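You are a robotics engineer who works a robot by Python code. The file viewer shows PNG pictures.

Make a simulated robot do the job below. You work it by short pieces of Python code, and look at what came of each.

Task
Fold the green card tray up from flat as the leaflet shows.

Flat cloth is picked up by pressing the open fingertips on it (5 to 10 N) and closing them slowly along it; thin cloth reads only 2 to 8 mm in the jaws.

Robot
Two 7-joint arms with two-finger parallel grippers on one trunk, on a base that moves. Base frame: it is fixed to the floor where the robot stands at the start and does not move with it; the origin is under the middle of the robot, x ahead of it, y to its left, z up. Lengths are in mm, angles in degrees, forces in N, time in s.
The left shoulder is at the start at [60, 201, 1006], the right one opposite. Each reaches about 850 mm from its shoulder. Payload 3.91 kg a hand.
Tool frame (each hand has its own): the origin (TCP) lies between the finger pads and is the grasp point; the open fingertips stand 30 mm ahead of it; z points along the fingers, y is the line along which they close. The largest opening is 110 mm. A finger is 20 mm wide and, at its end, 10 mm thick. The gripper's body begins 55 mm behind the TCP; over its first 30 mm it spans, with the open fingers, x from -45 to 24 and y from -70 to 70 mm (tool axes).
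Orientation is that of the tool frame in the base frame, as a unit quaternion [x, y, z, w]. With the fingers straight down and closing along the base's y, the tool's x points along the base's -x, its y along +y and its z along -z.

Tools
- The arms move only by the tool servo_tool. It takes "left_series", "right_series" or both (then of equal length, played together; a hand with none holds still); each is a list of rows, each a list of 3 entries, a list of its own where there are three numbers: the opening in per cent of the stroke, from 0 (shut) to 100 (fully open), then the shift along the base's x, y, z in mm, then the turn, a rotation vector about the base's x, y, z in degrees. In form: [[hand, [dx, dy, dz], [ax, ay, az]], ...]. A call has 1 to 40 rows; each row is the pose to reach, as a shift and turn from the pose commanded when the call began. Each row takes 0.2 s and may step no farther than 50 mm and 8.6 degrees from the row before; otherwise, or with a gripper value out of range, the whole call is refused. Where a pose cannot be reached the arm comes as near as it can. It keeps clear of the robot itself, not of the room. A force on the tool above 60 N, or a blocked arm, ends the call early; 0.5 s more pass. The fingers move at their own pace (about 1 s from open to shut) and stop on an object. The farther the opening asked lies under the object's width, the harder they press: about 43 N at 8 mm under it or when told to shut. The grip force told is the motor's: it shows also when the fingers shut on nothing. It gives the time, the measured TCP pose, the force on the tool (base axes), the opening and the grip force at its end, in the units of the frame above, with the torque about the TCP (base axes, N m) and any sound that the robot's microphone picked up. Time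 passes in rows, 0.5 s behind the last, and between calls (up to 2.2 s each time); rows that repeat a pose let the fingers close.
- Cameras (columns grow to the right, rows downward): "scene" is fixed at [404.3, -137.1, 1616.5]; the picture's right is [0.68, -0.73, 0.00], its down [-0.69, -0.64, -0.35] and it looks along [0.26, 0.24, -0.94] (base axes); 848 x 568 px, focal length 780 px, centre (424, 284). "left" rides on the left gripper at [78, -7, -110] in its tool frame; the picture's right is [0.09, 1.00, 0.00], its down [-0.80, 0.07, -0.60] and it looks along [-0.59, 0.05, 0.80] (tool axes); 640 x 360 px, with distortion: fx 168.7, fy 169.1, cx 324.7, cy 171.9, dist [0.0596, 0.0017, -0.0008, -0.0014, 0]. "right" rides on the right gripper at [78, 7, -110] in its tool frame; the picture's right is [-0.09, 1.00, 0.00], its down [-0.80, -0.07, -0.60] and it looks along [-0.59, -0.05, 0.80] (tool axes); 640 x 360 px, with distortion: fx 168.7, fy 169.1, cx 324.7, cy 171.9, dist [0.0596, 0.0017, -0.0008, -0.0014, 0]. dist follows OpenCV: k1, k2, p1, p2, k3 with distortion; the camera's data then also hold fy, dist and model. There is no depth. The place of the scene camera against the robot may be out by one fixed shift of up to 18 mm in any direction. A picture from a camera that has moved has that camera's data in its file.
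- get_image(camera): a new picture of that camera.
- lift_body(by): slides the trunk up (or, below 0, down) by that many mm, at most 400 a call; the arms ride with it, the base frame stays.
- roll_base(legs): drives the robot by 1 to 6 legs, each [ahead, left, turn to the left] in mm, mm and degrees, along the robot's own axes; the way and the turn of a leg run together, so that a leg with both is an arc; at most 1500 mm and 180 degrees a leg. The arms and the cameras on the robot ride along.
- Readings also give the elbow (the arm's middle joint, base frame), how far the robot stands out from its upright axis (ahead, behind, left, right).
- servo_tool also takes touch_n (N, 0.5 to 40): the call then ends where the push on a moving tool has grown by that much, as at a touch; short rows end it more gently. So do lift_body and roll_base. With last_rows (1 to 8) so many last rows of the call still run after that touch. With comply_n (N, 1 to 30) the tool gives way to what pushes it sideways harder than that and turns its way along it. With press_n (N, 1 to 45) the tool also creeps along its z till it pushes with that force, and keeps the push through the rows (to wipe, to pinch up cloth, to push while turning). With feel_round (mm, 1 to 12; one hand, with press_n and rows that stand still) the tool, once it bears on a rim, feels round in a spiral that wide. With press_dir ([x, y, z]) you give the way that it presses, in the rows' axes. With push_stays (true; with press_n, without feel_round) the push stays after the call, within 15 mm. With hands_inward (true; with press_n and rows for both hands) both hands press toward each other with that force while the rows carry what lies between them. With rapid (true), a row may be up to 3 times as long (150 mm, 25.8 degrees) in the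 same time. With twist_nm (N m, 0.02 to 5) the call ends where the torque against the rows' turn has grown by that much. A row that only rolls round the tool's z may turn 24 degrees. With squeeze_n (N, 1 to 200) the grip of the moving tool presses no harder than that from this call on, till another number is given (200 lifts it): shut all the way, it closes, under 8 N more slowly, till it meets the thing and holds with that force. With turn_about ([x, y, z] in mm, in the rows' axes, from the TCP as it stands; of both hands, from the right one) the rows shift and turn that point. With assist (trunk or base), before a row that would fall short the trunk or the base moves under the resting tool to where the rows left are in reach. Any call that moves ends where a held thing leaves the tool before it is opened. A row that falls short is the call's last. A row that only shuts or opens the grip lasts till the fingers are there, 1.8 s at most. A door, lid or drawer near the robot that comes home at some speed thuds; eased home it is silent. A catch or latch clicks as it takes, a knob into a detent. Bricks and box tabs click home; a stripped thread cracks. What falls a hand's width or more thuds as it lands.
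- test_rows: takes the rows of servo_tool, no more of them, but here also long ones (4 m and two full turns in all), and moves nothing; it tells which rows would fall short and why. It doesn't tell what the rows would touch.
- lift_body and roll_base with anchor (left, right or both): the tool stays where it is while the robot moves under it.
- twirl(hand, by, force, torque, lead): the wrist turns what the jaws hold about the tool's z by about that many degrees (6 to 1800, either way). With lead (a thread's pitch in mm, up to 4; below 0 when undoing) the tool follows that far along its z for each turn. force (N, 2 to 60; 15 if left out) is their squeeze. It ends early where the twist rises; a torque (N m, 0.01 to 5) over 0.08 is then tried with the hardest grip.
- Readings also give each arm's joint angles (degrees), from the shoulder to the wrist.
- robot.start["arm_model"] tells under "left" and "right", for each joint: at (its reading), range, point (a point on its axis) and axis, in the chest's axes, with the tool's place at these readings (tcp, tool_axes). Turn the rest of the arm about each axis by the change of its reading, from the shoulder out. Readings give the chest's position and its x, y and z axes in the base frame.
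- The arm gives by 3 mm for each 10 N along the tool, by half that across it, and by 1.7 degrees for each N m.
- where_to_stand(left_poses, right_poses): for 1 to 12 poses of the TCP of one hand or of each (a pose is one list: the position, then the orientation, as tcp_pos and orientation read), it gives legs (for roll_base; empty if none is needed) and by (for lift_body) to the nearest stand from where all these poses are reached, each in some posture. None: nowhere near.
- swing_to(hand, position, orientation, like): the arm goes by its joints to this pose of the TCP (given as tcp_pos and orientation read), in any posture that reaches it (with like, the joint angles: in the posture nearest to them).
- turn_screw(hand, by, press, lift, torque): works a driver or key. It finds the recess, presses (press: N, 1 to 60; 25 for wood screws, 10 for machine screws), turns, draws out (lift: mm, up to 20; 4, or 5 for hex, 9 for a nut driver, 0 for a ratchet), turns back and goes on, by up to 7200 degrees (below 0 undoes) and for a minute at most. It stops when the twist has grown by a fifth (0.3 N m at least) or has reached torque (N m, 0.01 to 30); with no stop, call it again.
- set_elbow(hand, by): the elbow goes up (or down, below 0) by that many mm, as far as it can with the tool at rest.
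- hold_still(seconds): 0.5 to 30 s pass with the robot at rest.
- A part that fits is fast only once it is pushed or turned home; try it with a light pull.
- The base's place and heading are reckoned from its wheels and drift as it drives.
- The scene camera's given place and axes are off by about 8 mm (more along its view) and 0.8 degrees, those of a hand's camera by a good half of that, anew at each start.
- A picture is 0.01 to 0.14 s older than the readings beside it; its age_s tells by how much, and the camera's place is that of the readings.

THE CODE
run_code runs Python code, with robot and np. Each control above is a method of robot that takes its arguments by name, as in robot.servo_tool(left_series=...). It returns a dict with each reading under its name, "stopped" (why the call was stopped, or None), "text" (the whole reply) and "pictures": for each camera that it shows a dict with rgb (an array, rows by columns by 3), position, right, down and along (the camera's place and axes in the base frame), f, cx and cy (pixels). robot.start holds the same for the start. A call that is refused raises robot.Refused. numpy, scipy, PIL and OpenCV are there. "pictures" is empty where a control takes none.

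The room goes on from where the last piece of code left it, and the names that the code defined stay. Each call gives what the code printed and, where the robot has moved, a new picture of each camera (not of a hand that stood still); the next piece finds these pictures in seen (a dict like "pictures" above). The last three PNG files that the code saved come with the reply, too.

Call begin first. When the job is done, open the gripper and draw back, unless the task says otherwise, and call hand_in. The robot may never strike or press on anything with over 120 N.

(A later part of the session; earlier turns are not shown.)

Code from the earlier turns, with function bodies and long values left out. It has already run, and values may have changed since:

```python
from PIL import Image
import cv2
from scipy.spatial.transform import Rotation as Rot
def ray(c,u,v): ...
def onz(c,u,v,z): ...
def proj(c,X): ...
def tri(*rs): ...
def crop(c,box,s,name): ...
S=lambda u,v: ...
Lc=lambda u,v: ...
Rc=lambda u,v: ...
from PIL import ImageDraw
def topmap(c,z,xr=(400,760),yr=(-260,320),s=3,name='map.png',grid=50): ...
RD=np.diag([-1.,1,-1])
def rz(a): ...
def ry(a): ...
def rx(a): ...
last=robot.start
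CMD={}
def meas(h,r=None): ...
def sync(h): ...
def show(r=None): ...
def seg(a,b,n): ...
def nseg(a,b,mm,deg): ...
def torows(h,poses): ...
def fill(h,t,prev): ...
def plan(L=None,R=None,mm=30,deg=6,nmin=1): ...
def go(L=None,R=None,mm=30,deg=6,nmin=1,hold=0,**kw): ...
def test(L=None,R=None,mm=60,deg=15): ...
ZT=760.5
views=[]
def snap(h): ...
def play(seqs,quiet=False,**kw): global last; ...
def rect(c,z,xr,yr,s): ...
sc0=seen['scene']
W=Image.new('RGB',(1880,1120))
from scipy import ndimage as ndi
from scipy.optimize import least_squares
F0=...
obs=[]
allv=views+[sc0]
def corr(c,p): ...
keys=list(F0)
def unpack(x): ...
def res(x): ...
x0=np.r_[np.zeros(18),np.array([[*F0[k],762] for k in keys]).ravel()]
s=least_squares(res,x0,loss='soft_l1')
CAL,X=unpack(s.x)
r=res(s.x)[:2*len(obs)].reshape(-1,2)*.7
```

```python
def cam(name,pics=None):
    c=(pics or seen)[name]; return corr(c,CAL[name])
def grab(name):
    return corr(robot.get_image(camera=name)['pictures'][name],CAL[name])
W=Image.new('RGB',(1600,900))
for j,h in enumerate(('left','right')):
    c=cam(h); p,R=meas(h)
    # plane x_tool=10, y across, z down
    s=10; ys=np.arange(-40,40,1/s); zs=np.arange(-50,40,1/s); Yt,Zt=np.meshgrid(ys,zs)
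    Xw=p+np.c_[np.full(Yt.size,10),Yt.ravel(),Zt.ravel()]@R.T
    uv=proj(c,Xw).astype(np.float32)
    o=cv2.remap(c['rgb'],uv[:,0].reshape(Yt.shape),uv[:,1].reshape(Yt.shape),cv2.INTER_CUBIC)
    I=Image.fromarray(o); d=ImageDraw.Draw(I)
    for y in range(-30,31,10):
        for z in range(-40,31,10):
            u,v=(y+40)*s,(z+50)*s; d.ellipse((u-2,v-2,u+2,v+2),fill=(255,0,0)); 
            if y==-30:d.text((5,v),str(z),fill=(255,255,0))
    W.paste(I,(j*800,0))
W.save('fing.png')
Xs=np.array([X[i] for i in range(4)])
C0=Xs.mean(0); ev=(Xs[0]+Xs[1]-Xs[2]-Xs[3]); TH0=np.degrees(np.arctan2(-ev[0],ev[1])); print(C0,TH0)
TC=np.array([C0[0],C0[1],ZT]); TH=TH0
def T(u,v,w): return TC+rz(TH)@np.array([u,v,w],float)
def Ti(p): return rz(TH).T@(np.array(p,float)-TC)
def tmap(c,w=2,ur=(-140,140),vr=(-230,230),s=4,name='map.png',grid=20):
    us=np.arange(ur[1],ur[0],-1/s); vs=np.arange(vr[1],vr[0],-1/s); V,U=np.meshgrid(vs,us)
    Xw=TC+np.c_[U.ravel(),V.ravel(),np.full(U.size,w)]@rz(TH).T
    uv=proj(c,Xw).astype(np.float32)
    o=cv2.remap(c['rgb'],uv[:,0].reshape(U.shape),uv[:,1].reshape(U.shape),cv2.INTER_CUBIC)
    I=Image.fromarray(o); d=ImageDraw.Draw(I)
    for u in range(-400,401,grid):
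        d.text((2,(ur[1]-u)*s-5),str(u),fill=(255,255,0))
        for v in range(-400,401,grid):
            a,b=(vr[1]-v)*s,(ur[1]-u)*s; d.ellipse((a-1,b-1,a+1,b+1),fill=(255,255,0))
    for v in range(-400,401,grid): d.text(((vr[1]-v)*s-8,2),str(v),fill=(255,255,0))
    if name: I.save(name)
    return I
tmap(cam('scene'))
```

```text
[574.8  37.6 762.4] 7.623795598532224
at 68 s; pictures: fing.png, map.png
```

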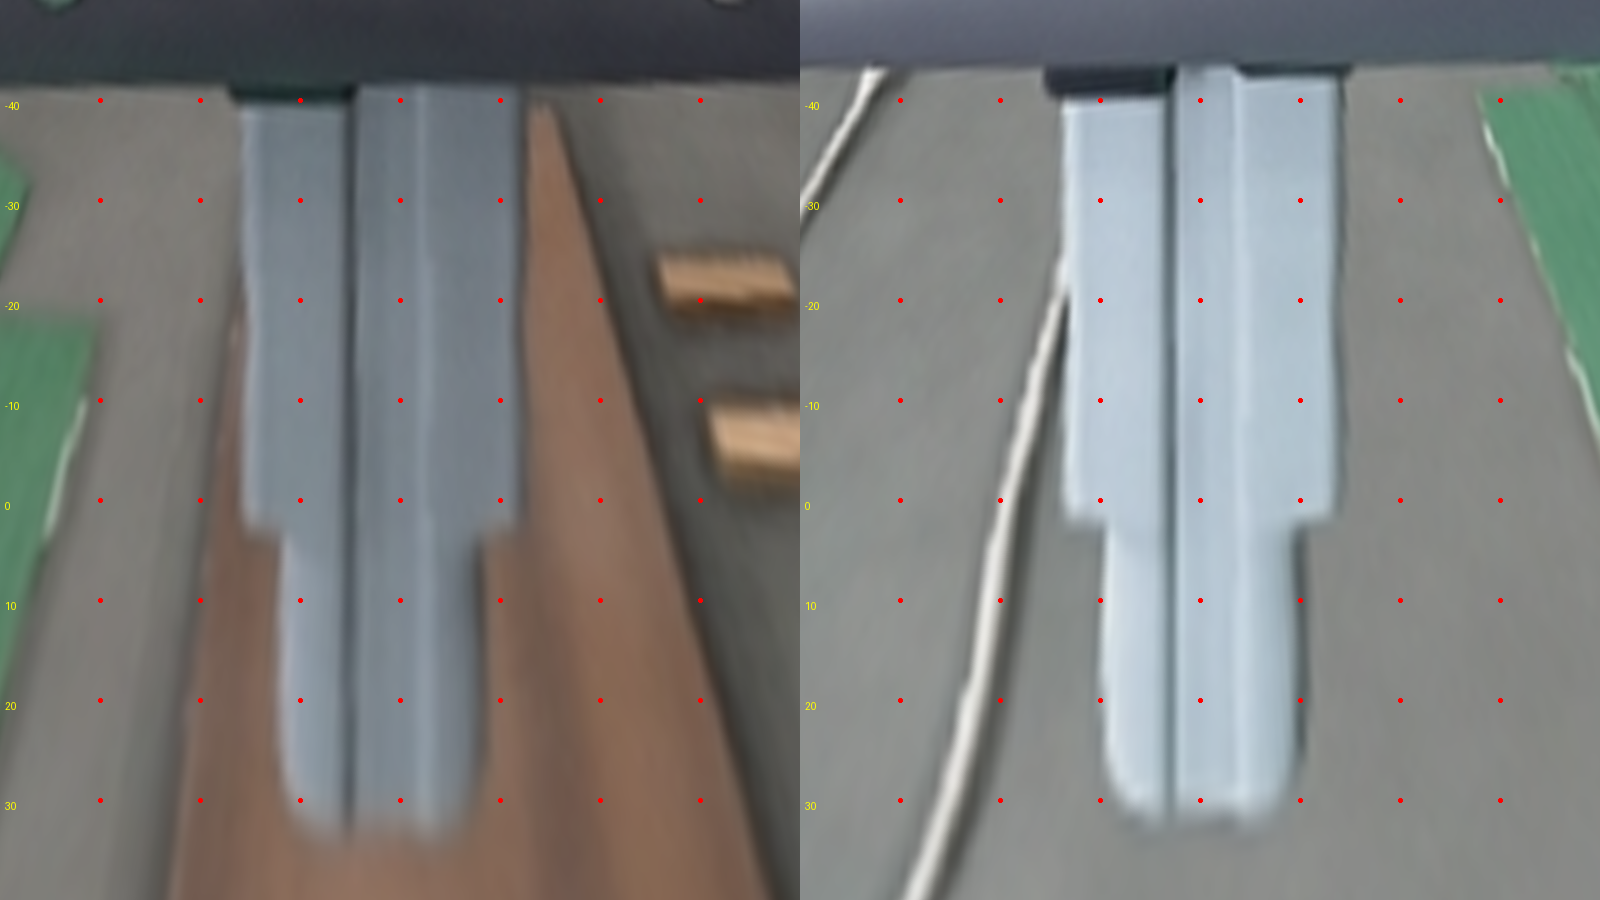

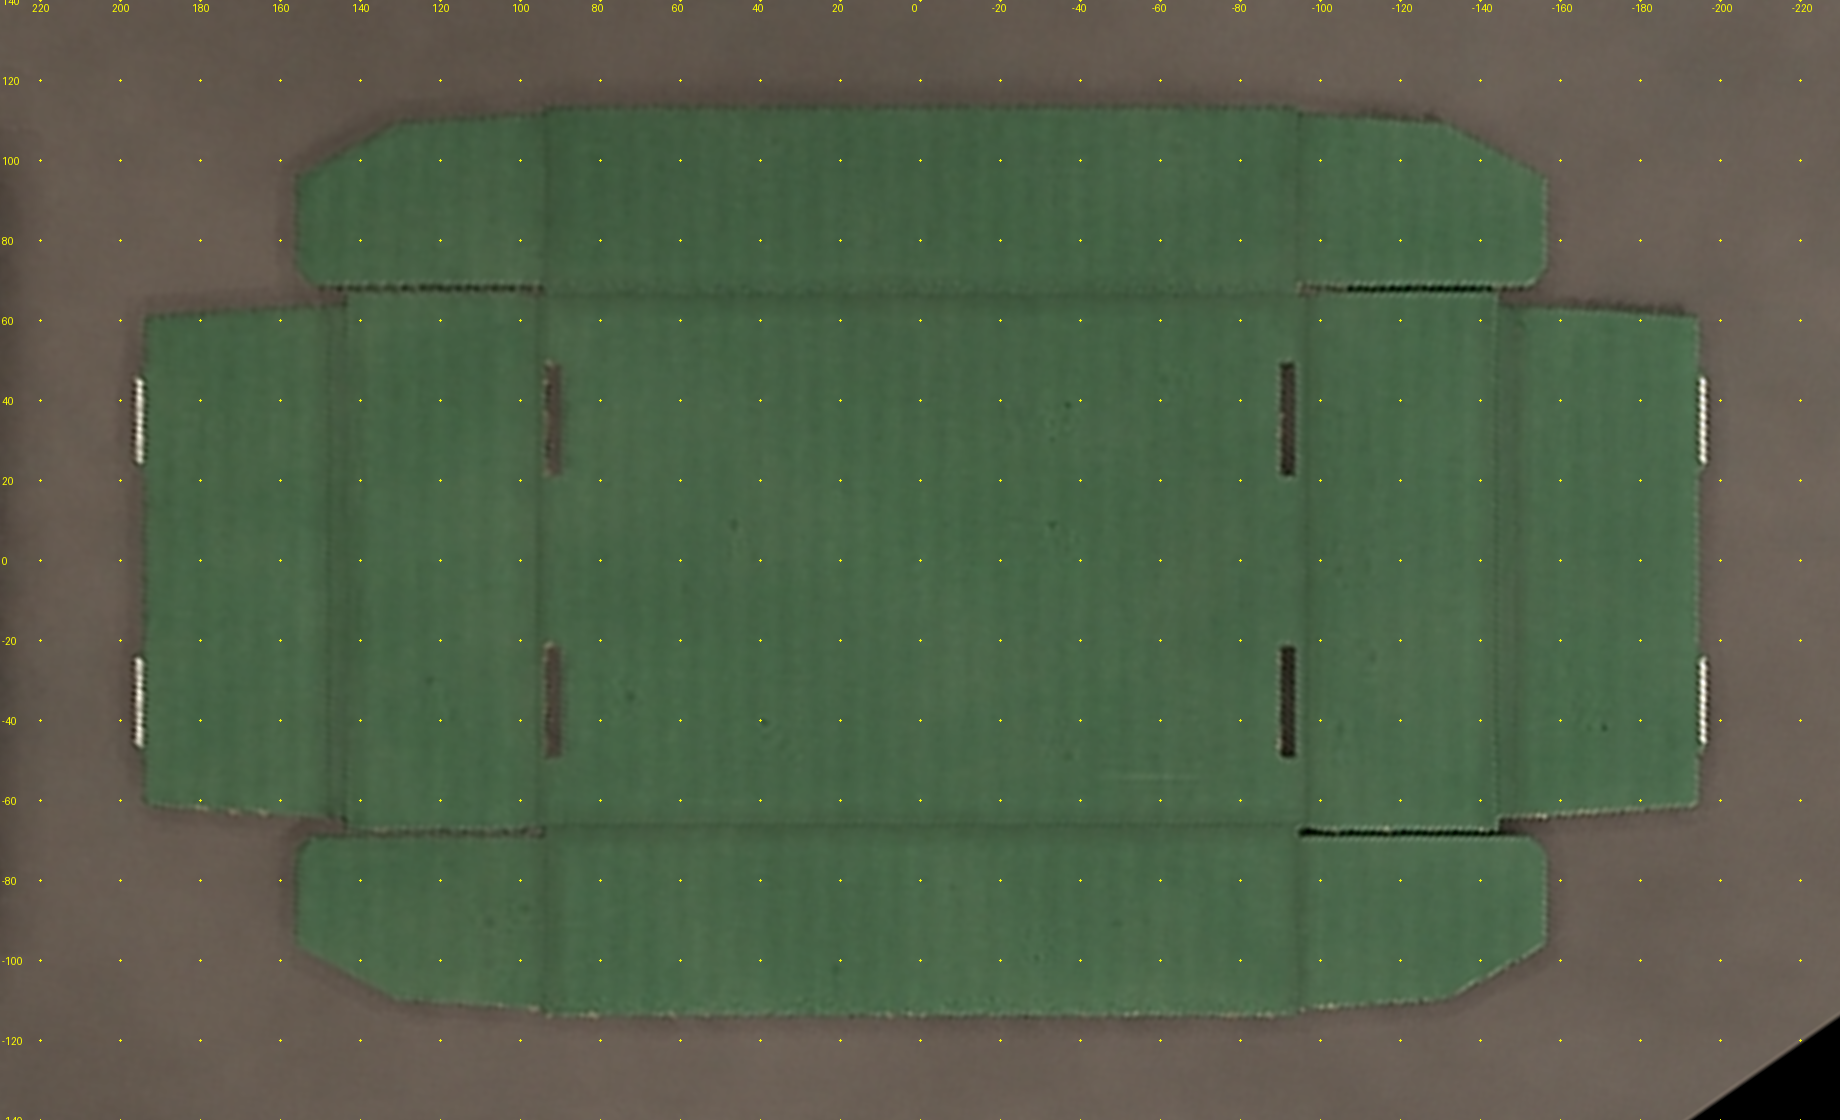

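```python
tipobs=[]
for h,(y,z) in (('left',(-1.8,33.2)),('right',(0.3,32.0))):
    c=cam(h); p,R=meas(h); tipobs.append((h,seen[h],p+R@np.array([10,0,30.]),proj(c,p+R@np.array([10,y,z]))[0]))
def res2(x):
    C,_=unpack(x); r=list(res(x))
    for h,c,Xw,uv in tipobs: r+=list((proj(corr(c,C[h]),Xw)[0]-uv)/0.35)
    return np.array(r)
s2=least_squares(res2,s.x if hasattr(s,'x') else x0,loss='soft_l1'); CAL,X=unpack(s2.x)
print(CAL); print(dict(zip(keys,X))); print(res2(s2.x)[-4:], np.sqrt((res2(s2.x)[:2*len(obs)]**2).mean())*.7)
Xs=X[:4]; C0=Xs.mean(0); ev=(Xs[0]+Xs[1]-Xs[2]-Xs[3]); TH=np.degrees(np.arctan2(-ev[0],ev[1])); TC=np.array([C0[0],C0[1],ZT]); print(C0,TH)
def ori(yaw,lu=0,lv=0):
    # yaw about vertical in tray frame; lu/lv: the hand's top leans toward +u/+v by so many degrees
    return rz(TH)@rx(-lv)@ry(lu)@rz(yaw)@RD
def tip(u,v,w,R,op=0,off=(0,0,30)):
    # pose that puts the tool point 'off' at tray point (u,v,w); op in mm
    return (T(u,v,w)-R@np.array(off,float),R,op/1.1)
def where(h,off=(0,0,30)):
    p,R=meas(h); return Ti(p+R@np.array(off,float))
def Ft(h): return rz(TH).T@np.array(last[h+'_ft_force'])
RH=ori(-90,0,22)
RF=ori(90,-3,0)   # right: y_tool=-u, so near finger is at y=+op/2
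print(RH,RF)
r=test(L=[tip(0,120,130,RH),tip(0,35,30,RH),tip(0,35,5,RH)],R=[tip(-120,-150,130,RF,70,(0,35,30)),tip(-120,-50,30,RF,70,(0,35,30)),tip(-35,-50,20,RF,70,(0,35,30))])
```

```text
{'left': array([ 3.7,  7.2, -1.9,  0.3, -0.2, -0.3]), 'right': array([-4.2,  2.6,  1.3,  0.3, -0.2,  0.2]), 'scene': array([ 7.2, -7.2, -3.4,  0.3,  0.6,  0.2])}
{'sfl': array([597.8, 133.8, 763.4]), 'snl': array([528.1, 124.6, 763.1]), 'sfr': array([622.5, -48.9, 762.5]), 'snr': array([552.7, -58.2, 763. ]), 'tfl': array([583.1, 234.8, 765.7]), 'tnl': array([514.1, 225.8, 765.5]), 'tfr': array([ 636.4, -151.7,  763.3]), 'tnr': array([ 566.1, -160.8,  763.9])}
[ 3.4  0.9 -0.9 -0. ] 0.5385642058819851
[575.3  37.8 763. ] 7.675420886865238
[[-0.1  1.   0.1]
 [ 0.9  0.1 -0.4]
 [-0.4 -0.  -0.9]] [[ 0.1 -1.   0.1]
 [-1.  -0.1  0. ]
 [-0.  -0.1 -1. ]]
every row is in reach
at 68 s; pictures: scene
```

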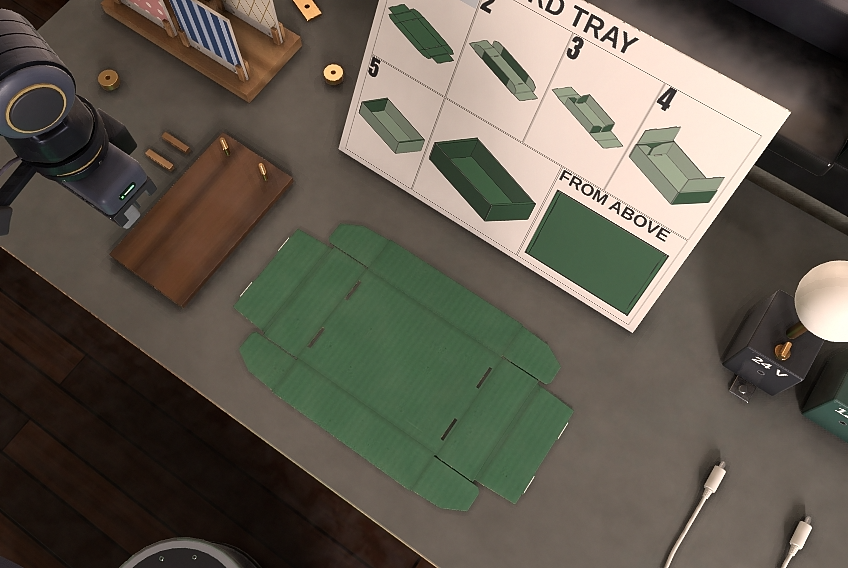

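```python
def st():
    for h in('left','right'): print(h,'tip',where(h),'F',Ft(h),'open',last[h+'_opening'])
NO=(0,35,30)
go(L=[tip(0,130,130,RH),tip(0,35,25,RH)],R=[tip(-120,-150,130,RF,70,NO),tip(-122,-50,25,RF,70,NO)],hold=2)
st(); print(where('right',NO))
```

```text
t 73.8 stopped: None
  left [567.4  83.3 812.4] F [ 0.5  0.5 -0.5] M [-0.01, 0.0, 0.04] open 0.0 gf 32.8 J [ 12.  57.  27.  81. -30.  46. -58.]
  right [495.  -25.1 818. ] F [ 0.8 -0.7  0.3] M [0.03, 0.03, 0.0] open 70.1 gf 0.1 J [-14.  53.  12.  91. -39.  48. -47.]
  > left joints allow a turn about the tool's z of: [130.0, -280.0]
  > right joints allow a turn about the tool's z of: [290.0, -140.0]
left tip [-1.7 34.8 24.1] F [ 0.6  0.4 -0.5] open 0.0
right tip [-86.4 -51.4  27.5] F [ 0.7 -0.8  0.3] open 70.1
[-121.3  -51.3   25.7]
at 74 s; pictures: scene, right, left
```

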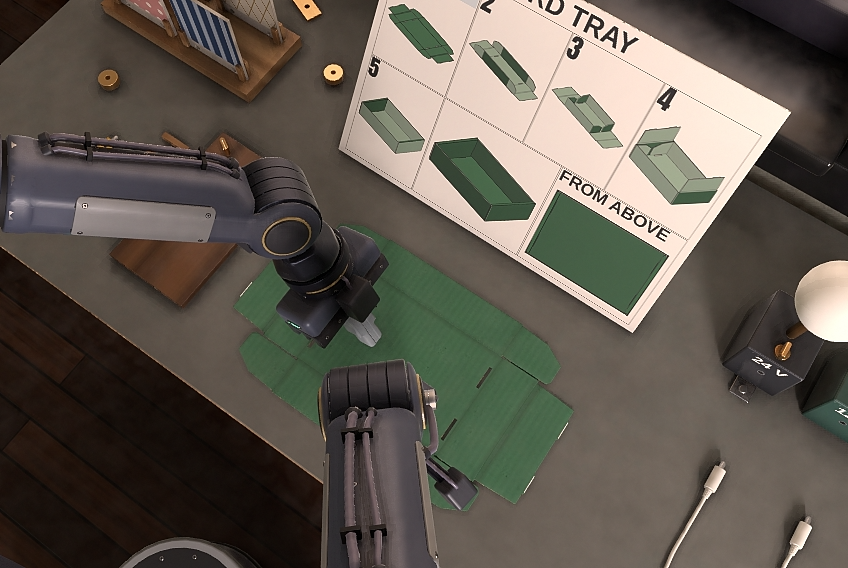

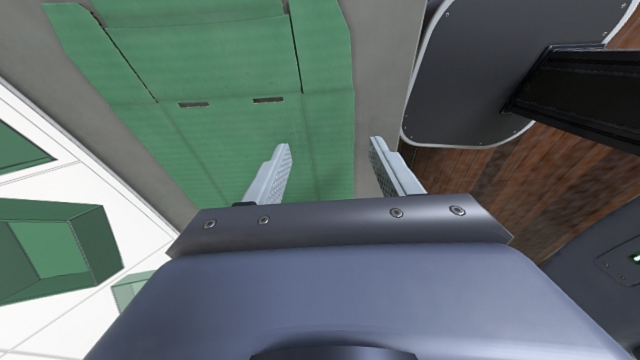

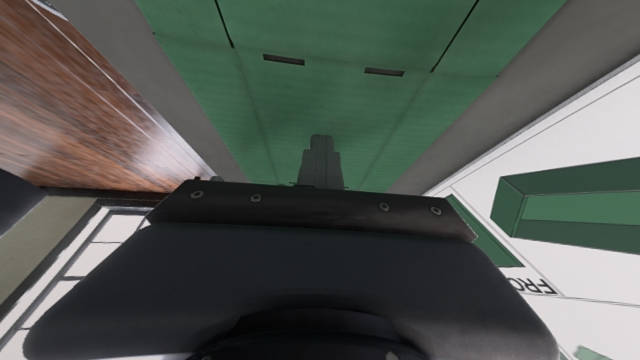

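```python
go(L=tip(0,35,10,RH),mm=8,quiet=True)
go(L=tip(0,35,-2,RH),mm=1,touch_n=3); st(); print(where('left',(10,0,30)))
go(L=(),hold=7,press_n=15,press_dir=[0,0,-1],push_stays=True); st(); print(where('left',(10,0,30)))
go(R=tip(-120,-50,5,RF,70,NO),mm=8,quiet=True)
go(R=tip(-120,-50,-5,RF,70,NO),mm=.7,touch_n=2.5); st(); print(where('right',NO))
```

```text
!! off left [-2.6 -1.  -1. ] 0.6 F 0.3741657386773941
t 74.6 stopped: None
  left [566.5  82.7 797.3] F [ 0.1 -0.3  0.2] M [-0.02, 0.03, 0.02] open 0.0 gf 33.0 J [ 12.  58.  27.  80. -30.  45. -59.]
  right [495.1 -25.1 817.9] F [-0.3 -0.3 -0.5] M [-0.01, 0.02, 0.03] open 70.1 gf 0.3 J [-14.  53.  12.  91. -39.  48. -47.]
  > left joints allow a turn about the tool's z of: [130.0, -290.0]
t 76.3 stopped: stopped in row 6 (left hand): the force on the tool changed by as much as was asked; the commanded pose now lies on the row's line, as far along as the tool got
  left [567.4  83.2 793.6] F [0.  0.3 0.9] M [0.0, -0.03, -0.02] open 0.0 gf 33.0 J [ 12.  59.  27.  80. -30.  45. -59.]
  right [495.1 -25.1 817.9] F [ 0.7 -0.3  0. ] M [-0.01, 0.04, -0.01] open 70.1 gf 0.1 J [-14.  53.  12.  91. -39.  48. -47.]
  > left joints allow a turn about the tool's z of: [130.0, -290.0]
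  > stopped in row 6 (left hand): the force on the tool changed by as much as was asked; the commanded pose now lies on the row's line, as far along as the tool got
left tip [-1.9 34.7  5.3] F [0.  0.3 0.9] open 0.0
right tip [-86.3 -51.4  27.4] F [ 0.7 -0.4  0. ] open 70.1
[-1.9 44.   1.5]
t 78.1 stopped: None
  left [567.2  83.1 793.1] F [-2.1  1.1 14.7] M [-0.02, 0.1, -0.02] open 0.0 gf 32.8 J [ 13.  59.  27.  80. -30.  45. -60.]
  right [494.7 -25.2 818. ] F [0.7 0.5 0.3] M [0.02, 0.01, 0.01] open 70.1 gf 0.1 J [-14.  53.  12.  91. -39.  48. -47.]
  > left joints allow a turn about the tool's z of: [130.0, -290.0]
left tip [-2.  34.5  4.9] F [-1.9  1.4 14.7] open 0.0
right tip [-86.7 -51.4  27.5] F [0.8 0.4 0.3] open 70.1
[-2.  43.8  1.1]
t 81.8 stopped: stopped in row 11 (right hand): the force on the tool changed by as much as was asked; the commanded pose now lies on the row's line, as far along as the tool got
  left [567.3  83.1 793.1] F [-1.9  2.3 14.4] M [0.0, 0.06, -0.01] open 0.0 gf 33.4 J [ 13.  59.  27.  80. -30.  45. -60.]
  right [496.1 -23.5 792.1] F [ 0.1 -0.3  1.7] M [0.04, 0.06, -0.06] open 70.1 gf 0.1 J [-14.  56.  10.  90. -40.  46. -47.]
  > right joints allow a turn about the tool's z of: [290.0, -140.0]
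  > stopped in row 11 (right hand): the force on the tool changed by as much as was asked; the commanded pose now lies on the row's line, as far along as the tool got
left tip [-1.9 34.5  4.9] F [-1.6  2.5 14.4] open 0.0
right tip [-85.1 -49.9   1.6] F [ 0.1 -0.3  1.7] open 70.1
[-120.   -49.8   -0.2]
at 82 s; pictures: scene, right, left
```

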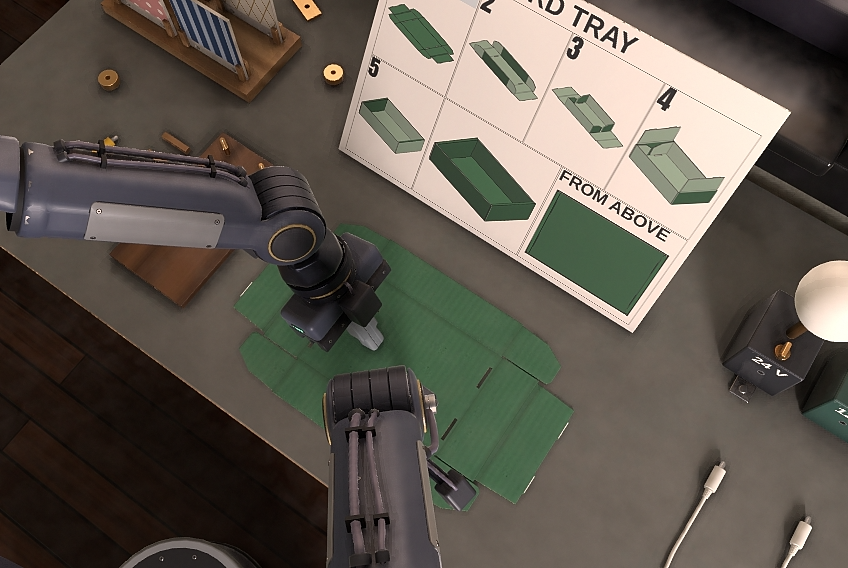

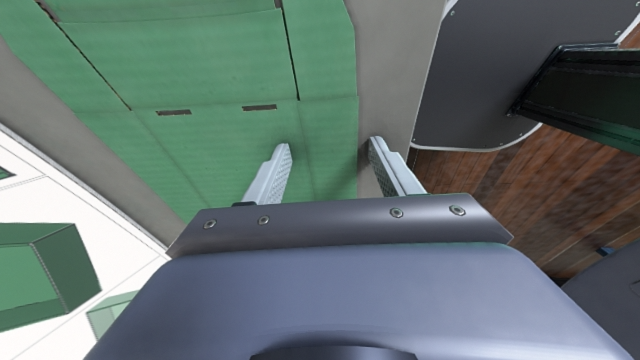

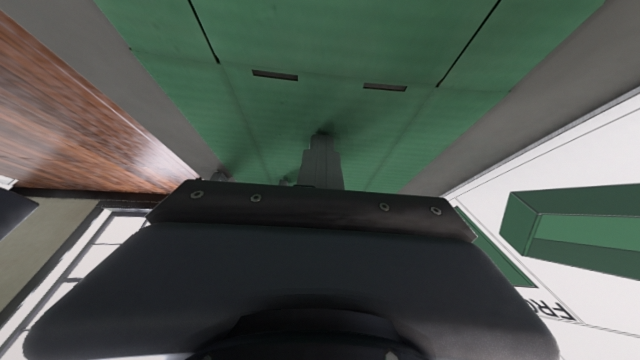

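```python
def rel(h,du=0,dv=0,dw=0): return (CMD[h][0]+rz(TH)@np.array([du,dv,dw],float),)
def zoom(h,box,s,name=None):
    crop(grab(h),box,s,name or h[0]+'.png')
go(R=rel('right',11,0,0.2),mm=.6,touch_n=4); go(R=(),hold=3,quiet=True); st(); print(where('right',NO))
zoom('right',(250,60,450,210),6)
```

```text
t 86.3 stopped: stopped in row 19 (right hand): the force on the tool changed by as much as was asked; the commanded pose now lies on the row's line, as far along as the tool got
  left [567.3  83.1 793.1] F [-1.6  0.7 14.4] M [-0.04, 0.02, 0.01] open 0.0 gf 33.1 J [ 13.  59.  27.  80. -30.  45. -60.]
  right [505.9 -23.4 792.2] F [-1.3 -0.7  1.4] M [-0.05, 0.13, 0.0] open 70.2 gf 0.6 J [-13.  57.  11.  88. -40.  47. -48.]
  > right joints allow a turn about the tool's z of: [290.0, -140.0]
  > stopped in row 19 (right hand): the force on the tool changed by as much as was asked; the commanded pose now lies on the row's line, as far along as the tool got
left tip [-1.9 34.5  4.9] F [-2.2  0.4 14.5] open 0.0
right tip [-75.5 -51.2   1.7] F [-1.8 -1.2  1.8] open 70.2
[-110.5  -51.2    0.1]
at 87 s; pictures: scene, right, r.png
```

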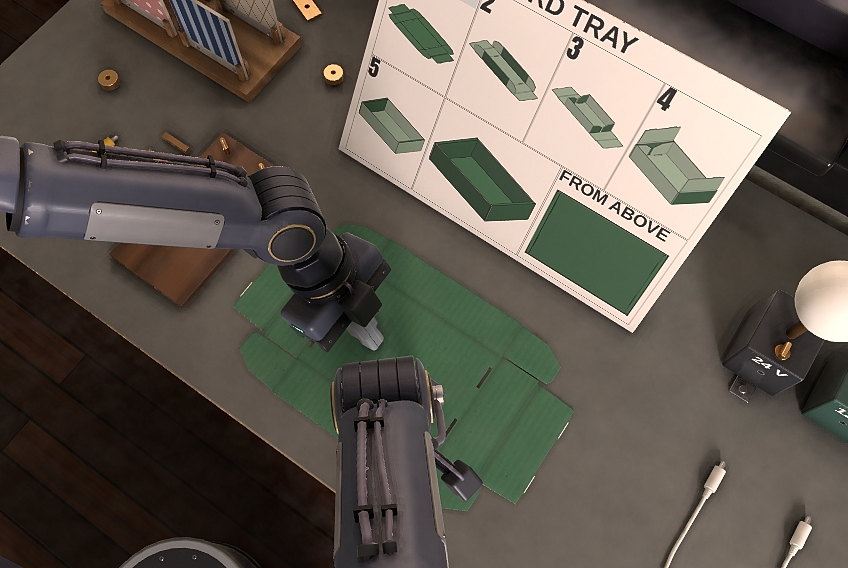

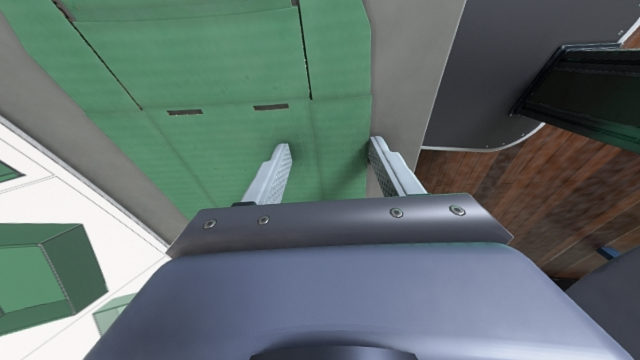

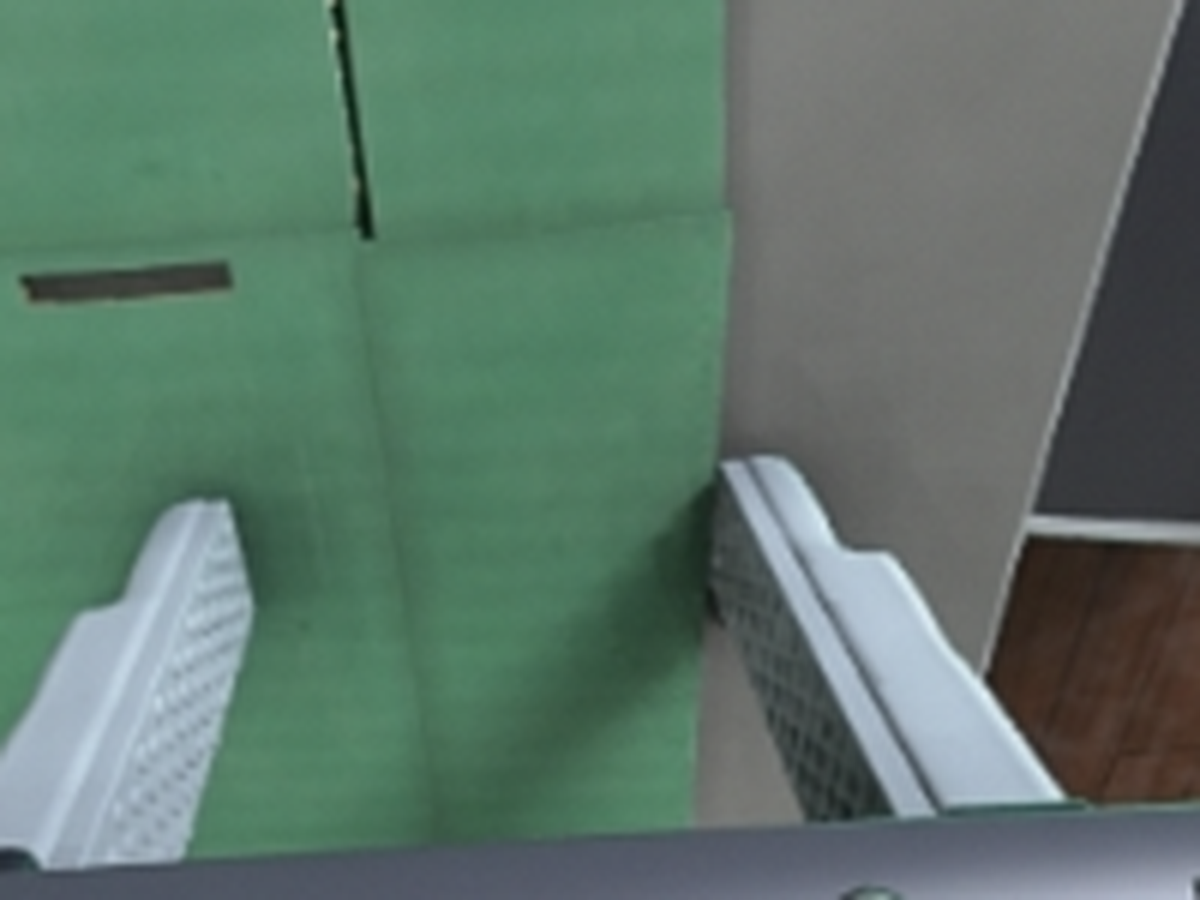

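```python
U=rz(TH)@np.array([1.,0,0]); V=rz(TH)@np.array([0,1.,0])
p0,R0,o0=CMD['right']
seq=[[p0.copy(),R0,o0]]*3+[[p0+np.array([0,0,k*1.0])+U*(47-np.sqrt(47**2-k*k)),R0,o0] for k in range(1,15)]
play({'right':seq},press_n=4,press_dir=U.tolist()); st(); print(where('right',NO))
zoom('right',(250,0,450,210),5)
```

```text
t 90.9 stopped: None
  left [567.6  83.2 793.1] F [-1.7  1.1 14.9] M [-0.02, 0.04, -0.03] open 0.0 gf 32.5 J [ 13.  59.  27.  80. -30.  45. -60.]
  right [522.6 -19.7 805.9] F [0.8 0.7 0.9] M [0.0, -0.02, 0.07] open 70.0 gf 0.1 J [-13.  58.  12.  84. -39.  50. -50.]
  > right joints allow a turn about the tool's z of: [280.0, -130.0]
left tip [-1.6 34.6  4.9] F [-1.5  1.3 14.9] open 0.0
right tip [-58.3 -49.7  15.4] F [0.9 0.6 0.9] open 70.0
[-93.2 -49.6  13.5]
at 91 s; pictures: scene, right, r.png
```

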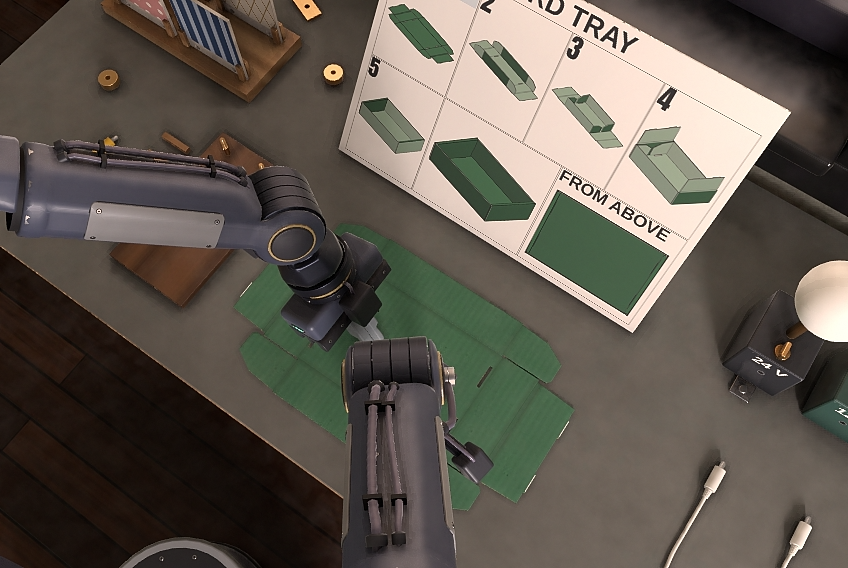

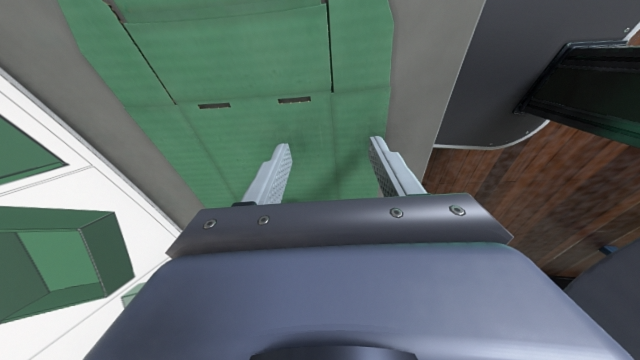

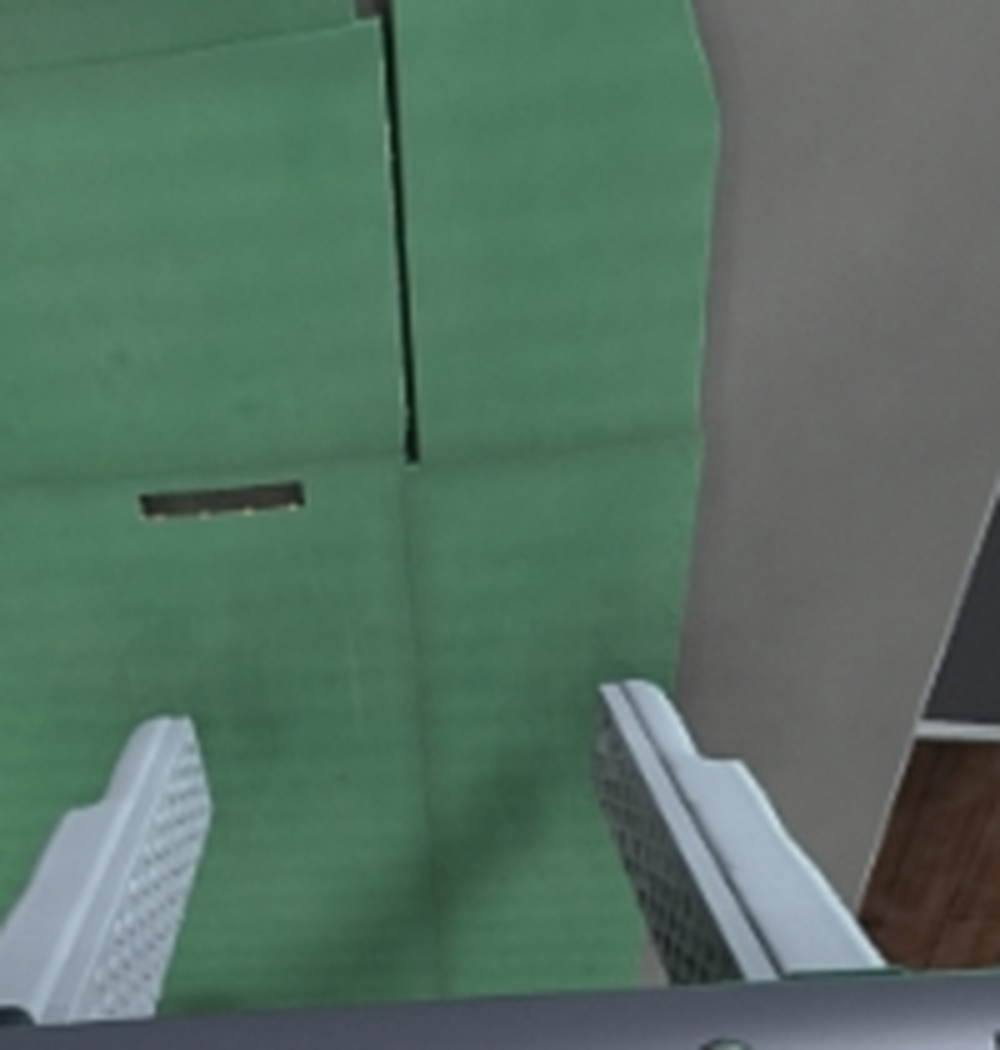

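```python
tmap(cam('scene'),s=3)
go(R=tip(-118,-50,13,RF,70,NO),mm=8,quiet=True)
go(R=tip(-118,-50,4,RF,70,NO),mm=4,quiet=True)
go(R=tip(-118,-50,-5,RF,70,NO),mm=.7,touch_n=2.5,quiet=True); print(where('right',NO),Ft('right'))
for k in range(6):
    go(R=rel('right',1.5,0,0),mm=.75,hold=3,quiet=True); print(k,where('right',NO),Ft('right'),Ft('left'))
    if Ft('right')[0]<-5: break
zoom('right',(250,60,450,210),6)
```

```text
t 95.0 stopped: stopped in row 8 (right hand): the force on the tool changed by as much as was asked; the commanded pose now lies on the row's line, as far along as the tool got
  left [567.6  83.1 793.1] F [-1.   1.8 14.1] M [-0.01, 0.02, 0.0] open 0.0 gf 33.2 J [ 13.  59.  27.  80. -30.  45. -60.]
  right [499.1 -24.5 791.9] F [-0.5  0.2  1.8] M [-0.02, 0.12, 0.02] open 70.1 gf 0.8 J [-14.  57.  10.  89. -40.  47. -47.]
  > right joints allow a turn about the tool's z of: [290.0, -140.0]
  > stopped in row 8 (right hand): the force on the tool changed by as much as was asked; the commanded pose now lies on the row's line, as far along as the tool got
[-117.3  -51.7   -0.2] [-0.5  0.3  1.8]
0 [-116.4  -50.     2.1] [-0.6  1.2  0. ] [-2.1  1.  14.1]
1 [-115.4  -51.4    1.7] [-0.6  0.1 -0.3] [-1.1  1.2 14.3]
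2 [-113.4  -50.5    0.5] [-0.1  0.   0.4] [-1.   0.5 15.2]
3 [-111.9  -51.    -1.2] [-0.2 -0.8  0.9] [-1.   0.8 14.3]
4 [-110.   -50.8   -0. ] [-1.3  0.4  0.9] [-1.6  1.1 14. ]
5 [-109.7  -50.7    0.1] [-3.1 -1.6  1.5] [-1.1  1.2 15. ]
at 102 s; pictures: scene, right, map.png, r.png
```

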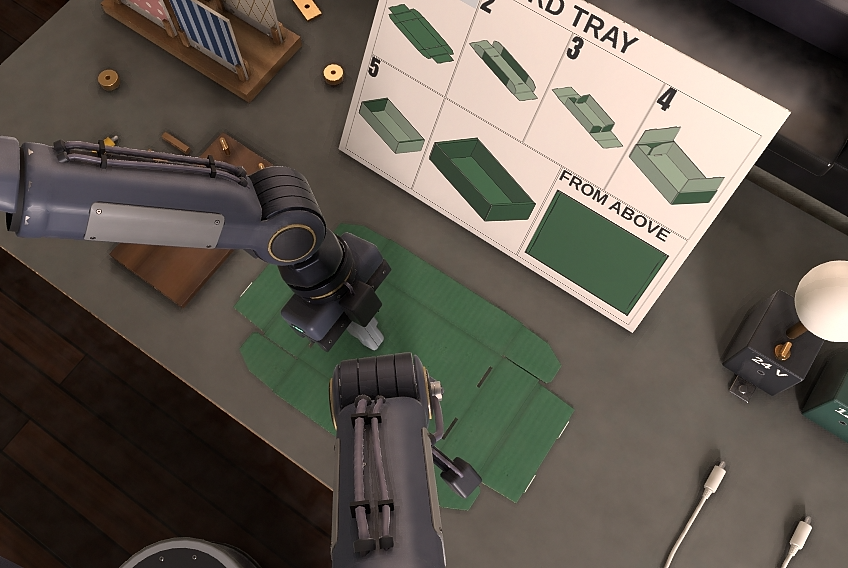

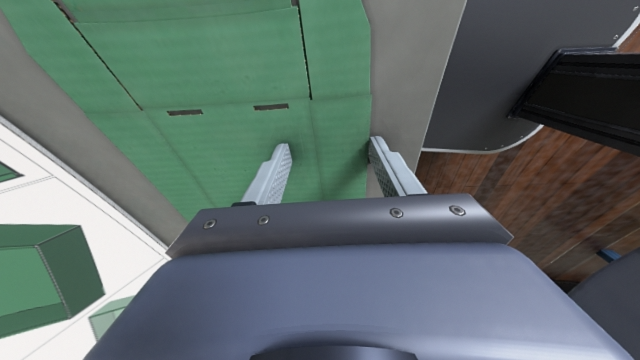

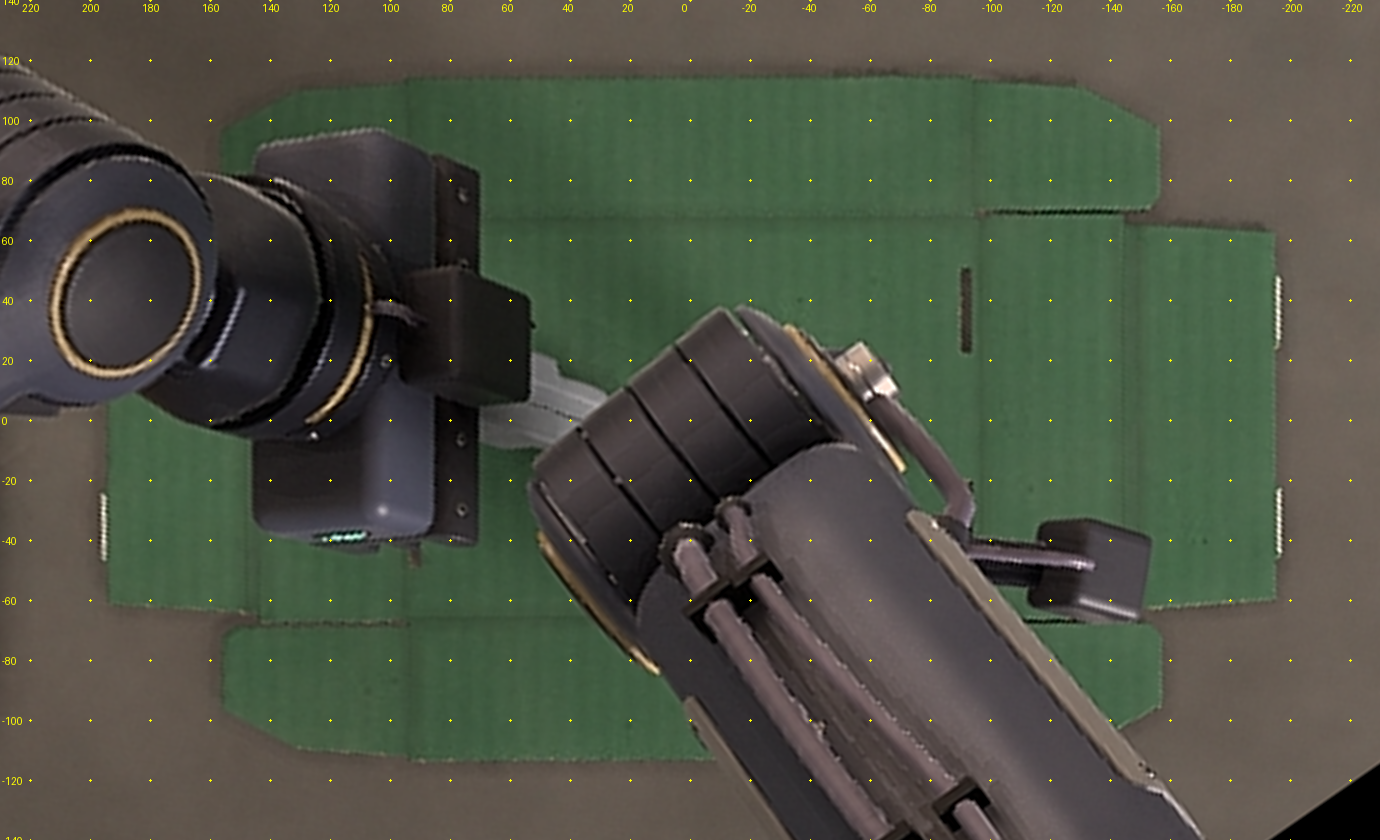

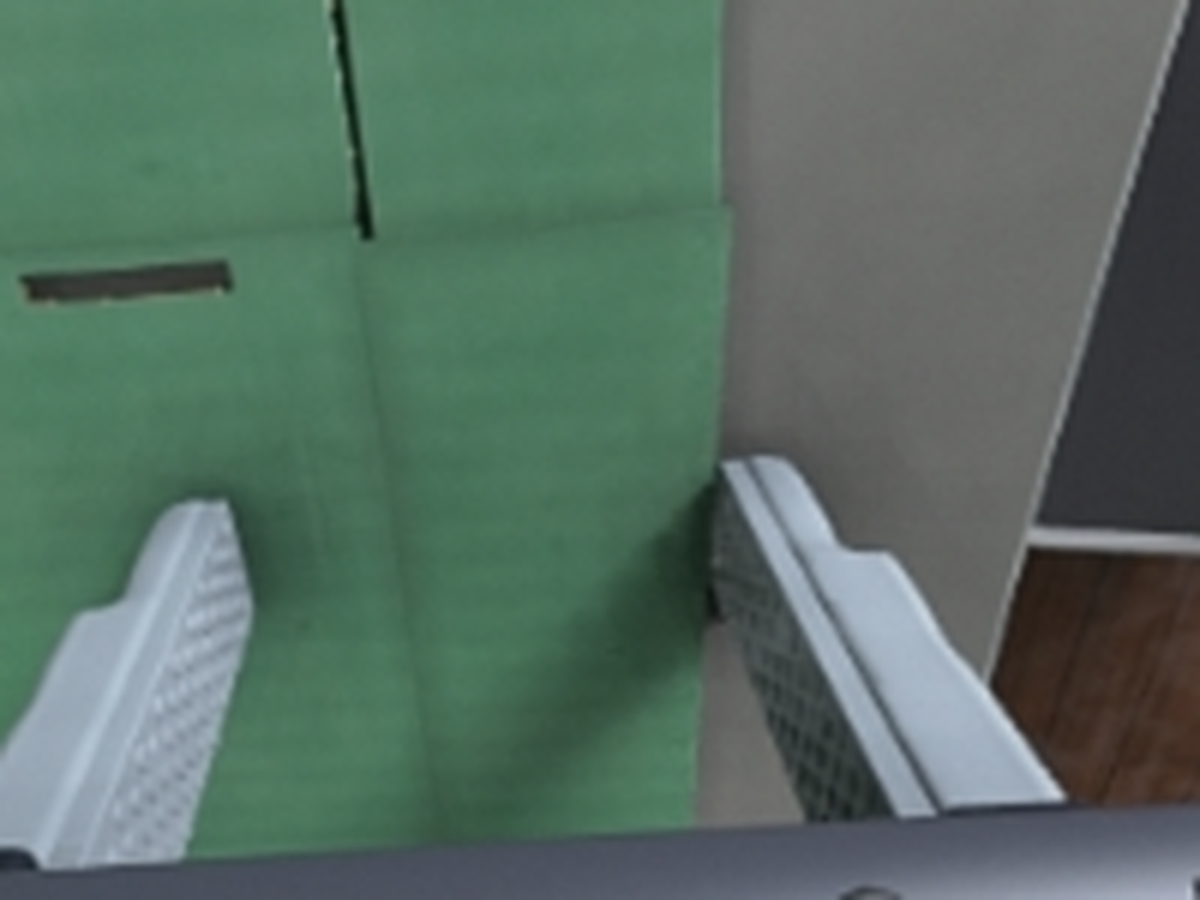

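```python
go(L=(),hold=5,press_n=25,press_dir=[0,0,-1],push_stays=True,quiet=True)
for k in range(3):
    go(R=rel('right',1.0,0,0),mm=.5,hold=3,quiet=True); print(k,where('right',NO),Ft('right'),Ft('left'))
    if Ft('right')[0]<-6: break
for k in range(3):
    go(R=rel('right',0.3,0,2),mm=1,hold=2,quiet=True); print(k,where('right',NO),Ft('right'),Ft('left'))
zoom('right',(250,0,450,210),5)
```

```text
0 [-109.3  -51.3   -0.8] [-4.5 -1.1  0.4] [-4.2  3.  26.4]
1 [-108.2  -49.5   -0. ] [-4.1 -0.7  0.1] [-0.7  1.1 24.3]
2 [-108.7  -51.9    1.5] [-5.7 -0.   0.5] [-0.8  0.8 24.5]
0 [-105.4  -50.8    3. ] [ 0.5 -0.1 -0.3] [-2.2  0.9 24.7]
1 [-105.8  -50.2    4.9] [-0.4  0.6 -0.6] [-1.   0.4 24.4]
2 [-105.5  -50.7    4.9] [ 0.9  0.3 -0.1] [-1.3  2.  24.7]
at 110 s; pictures: scene, right, r.png
```

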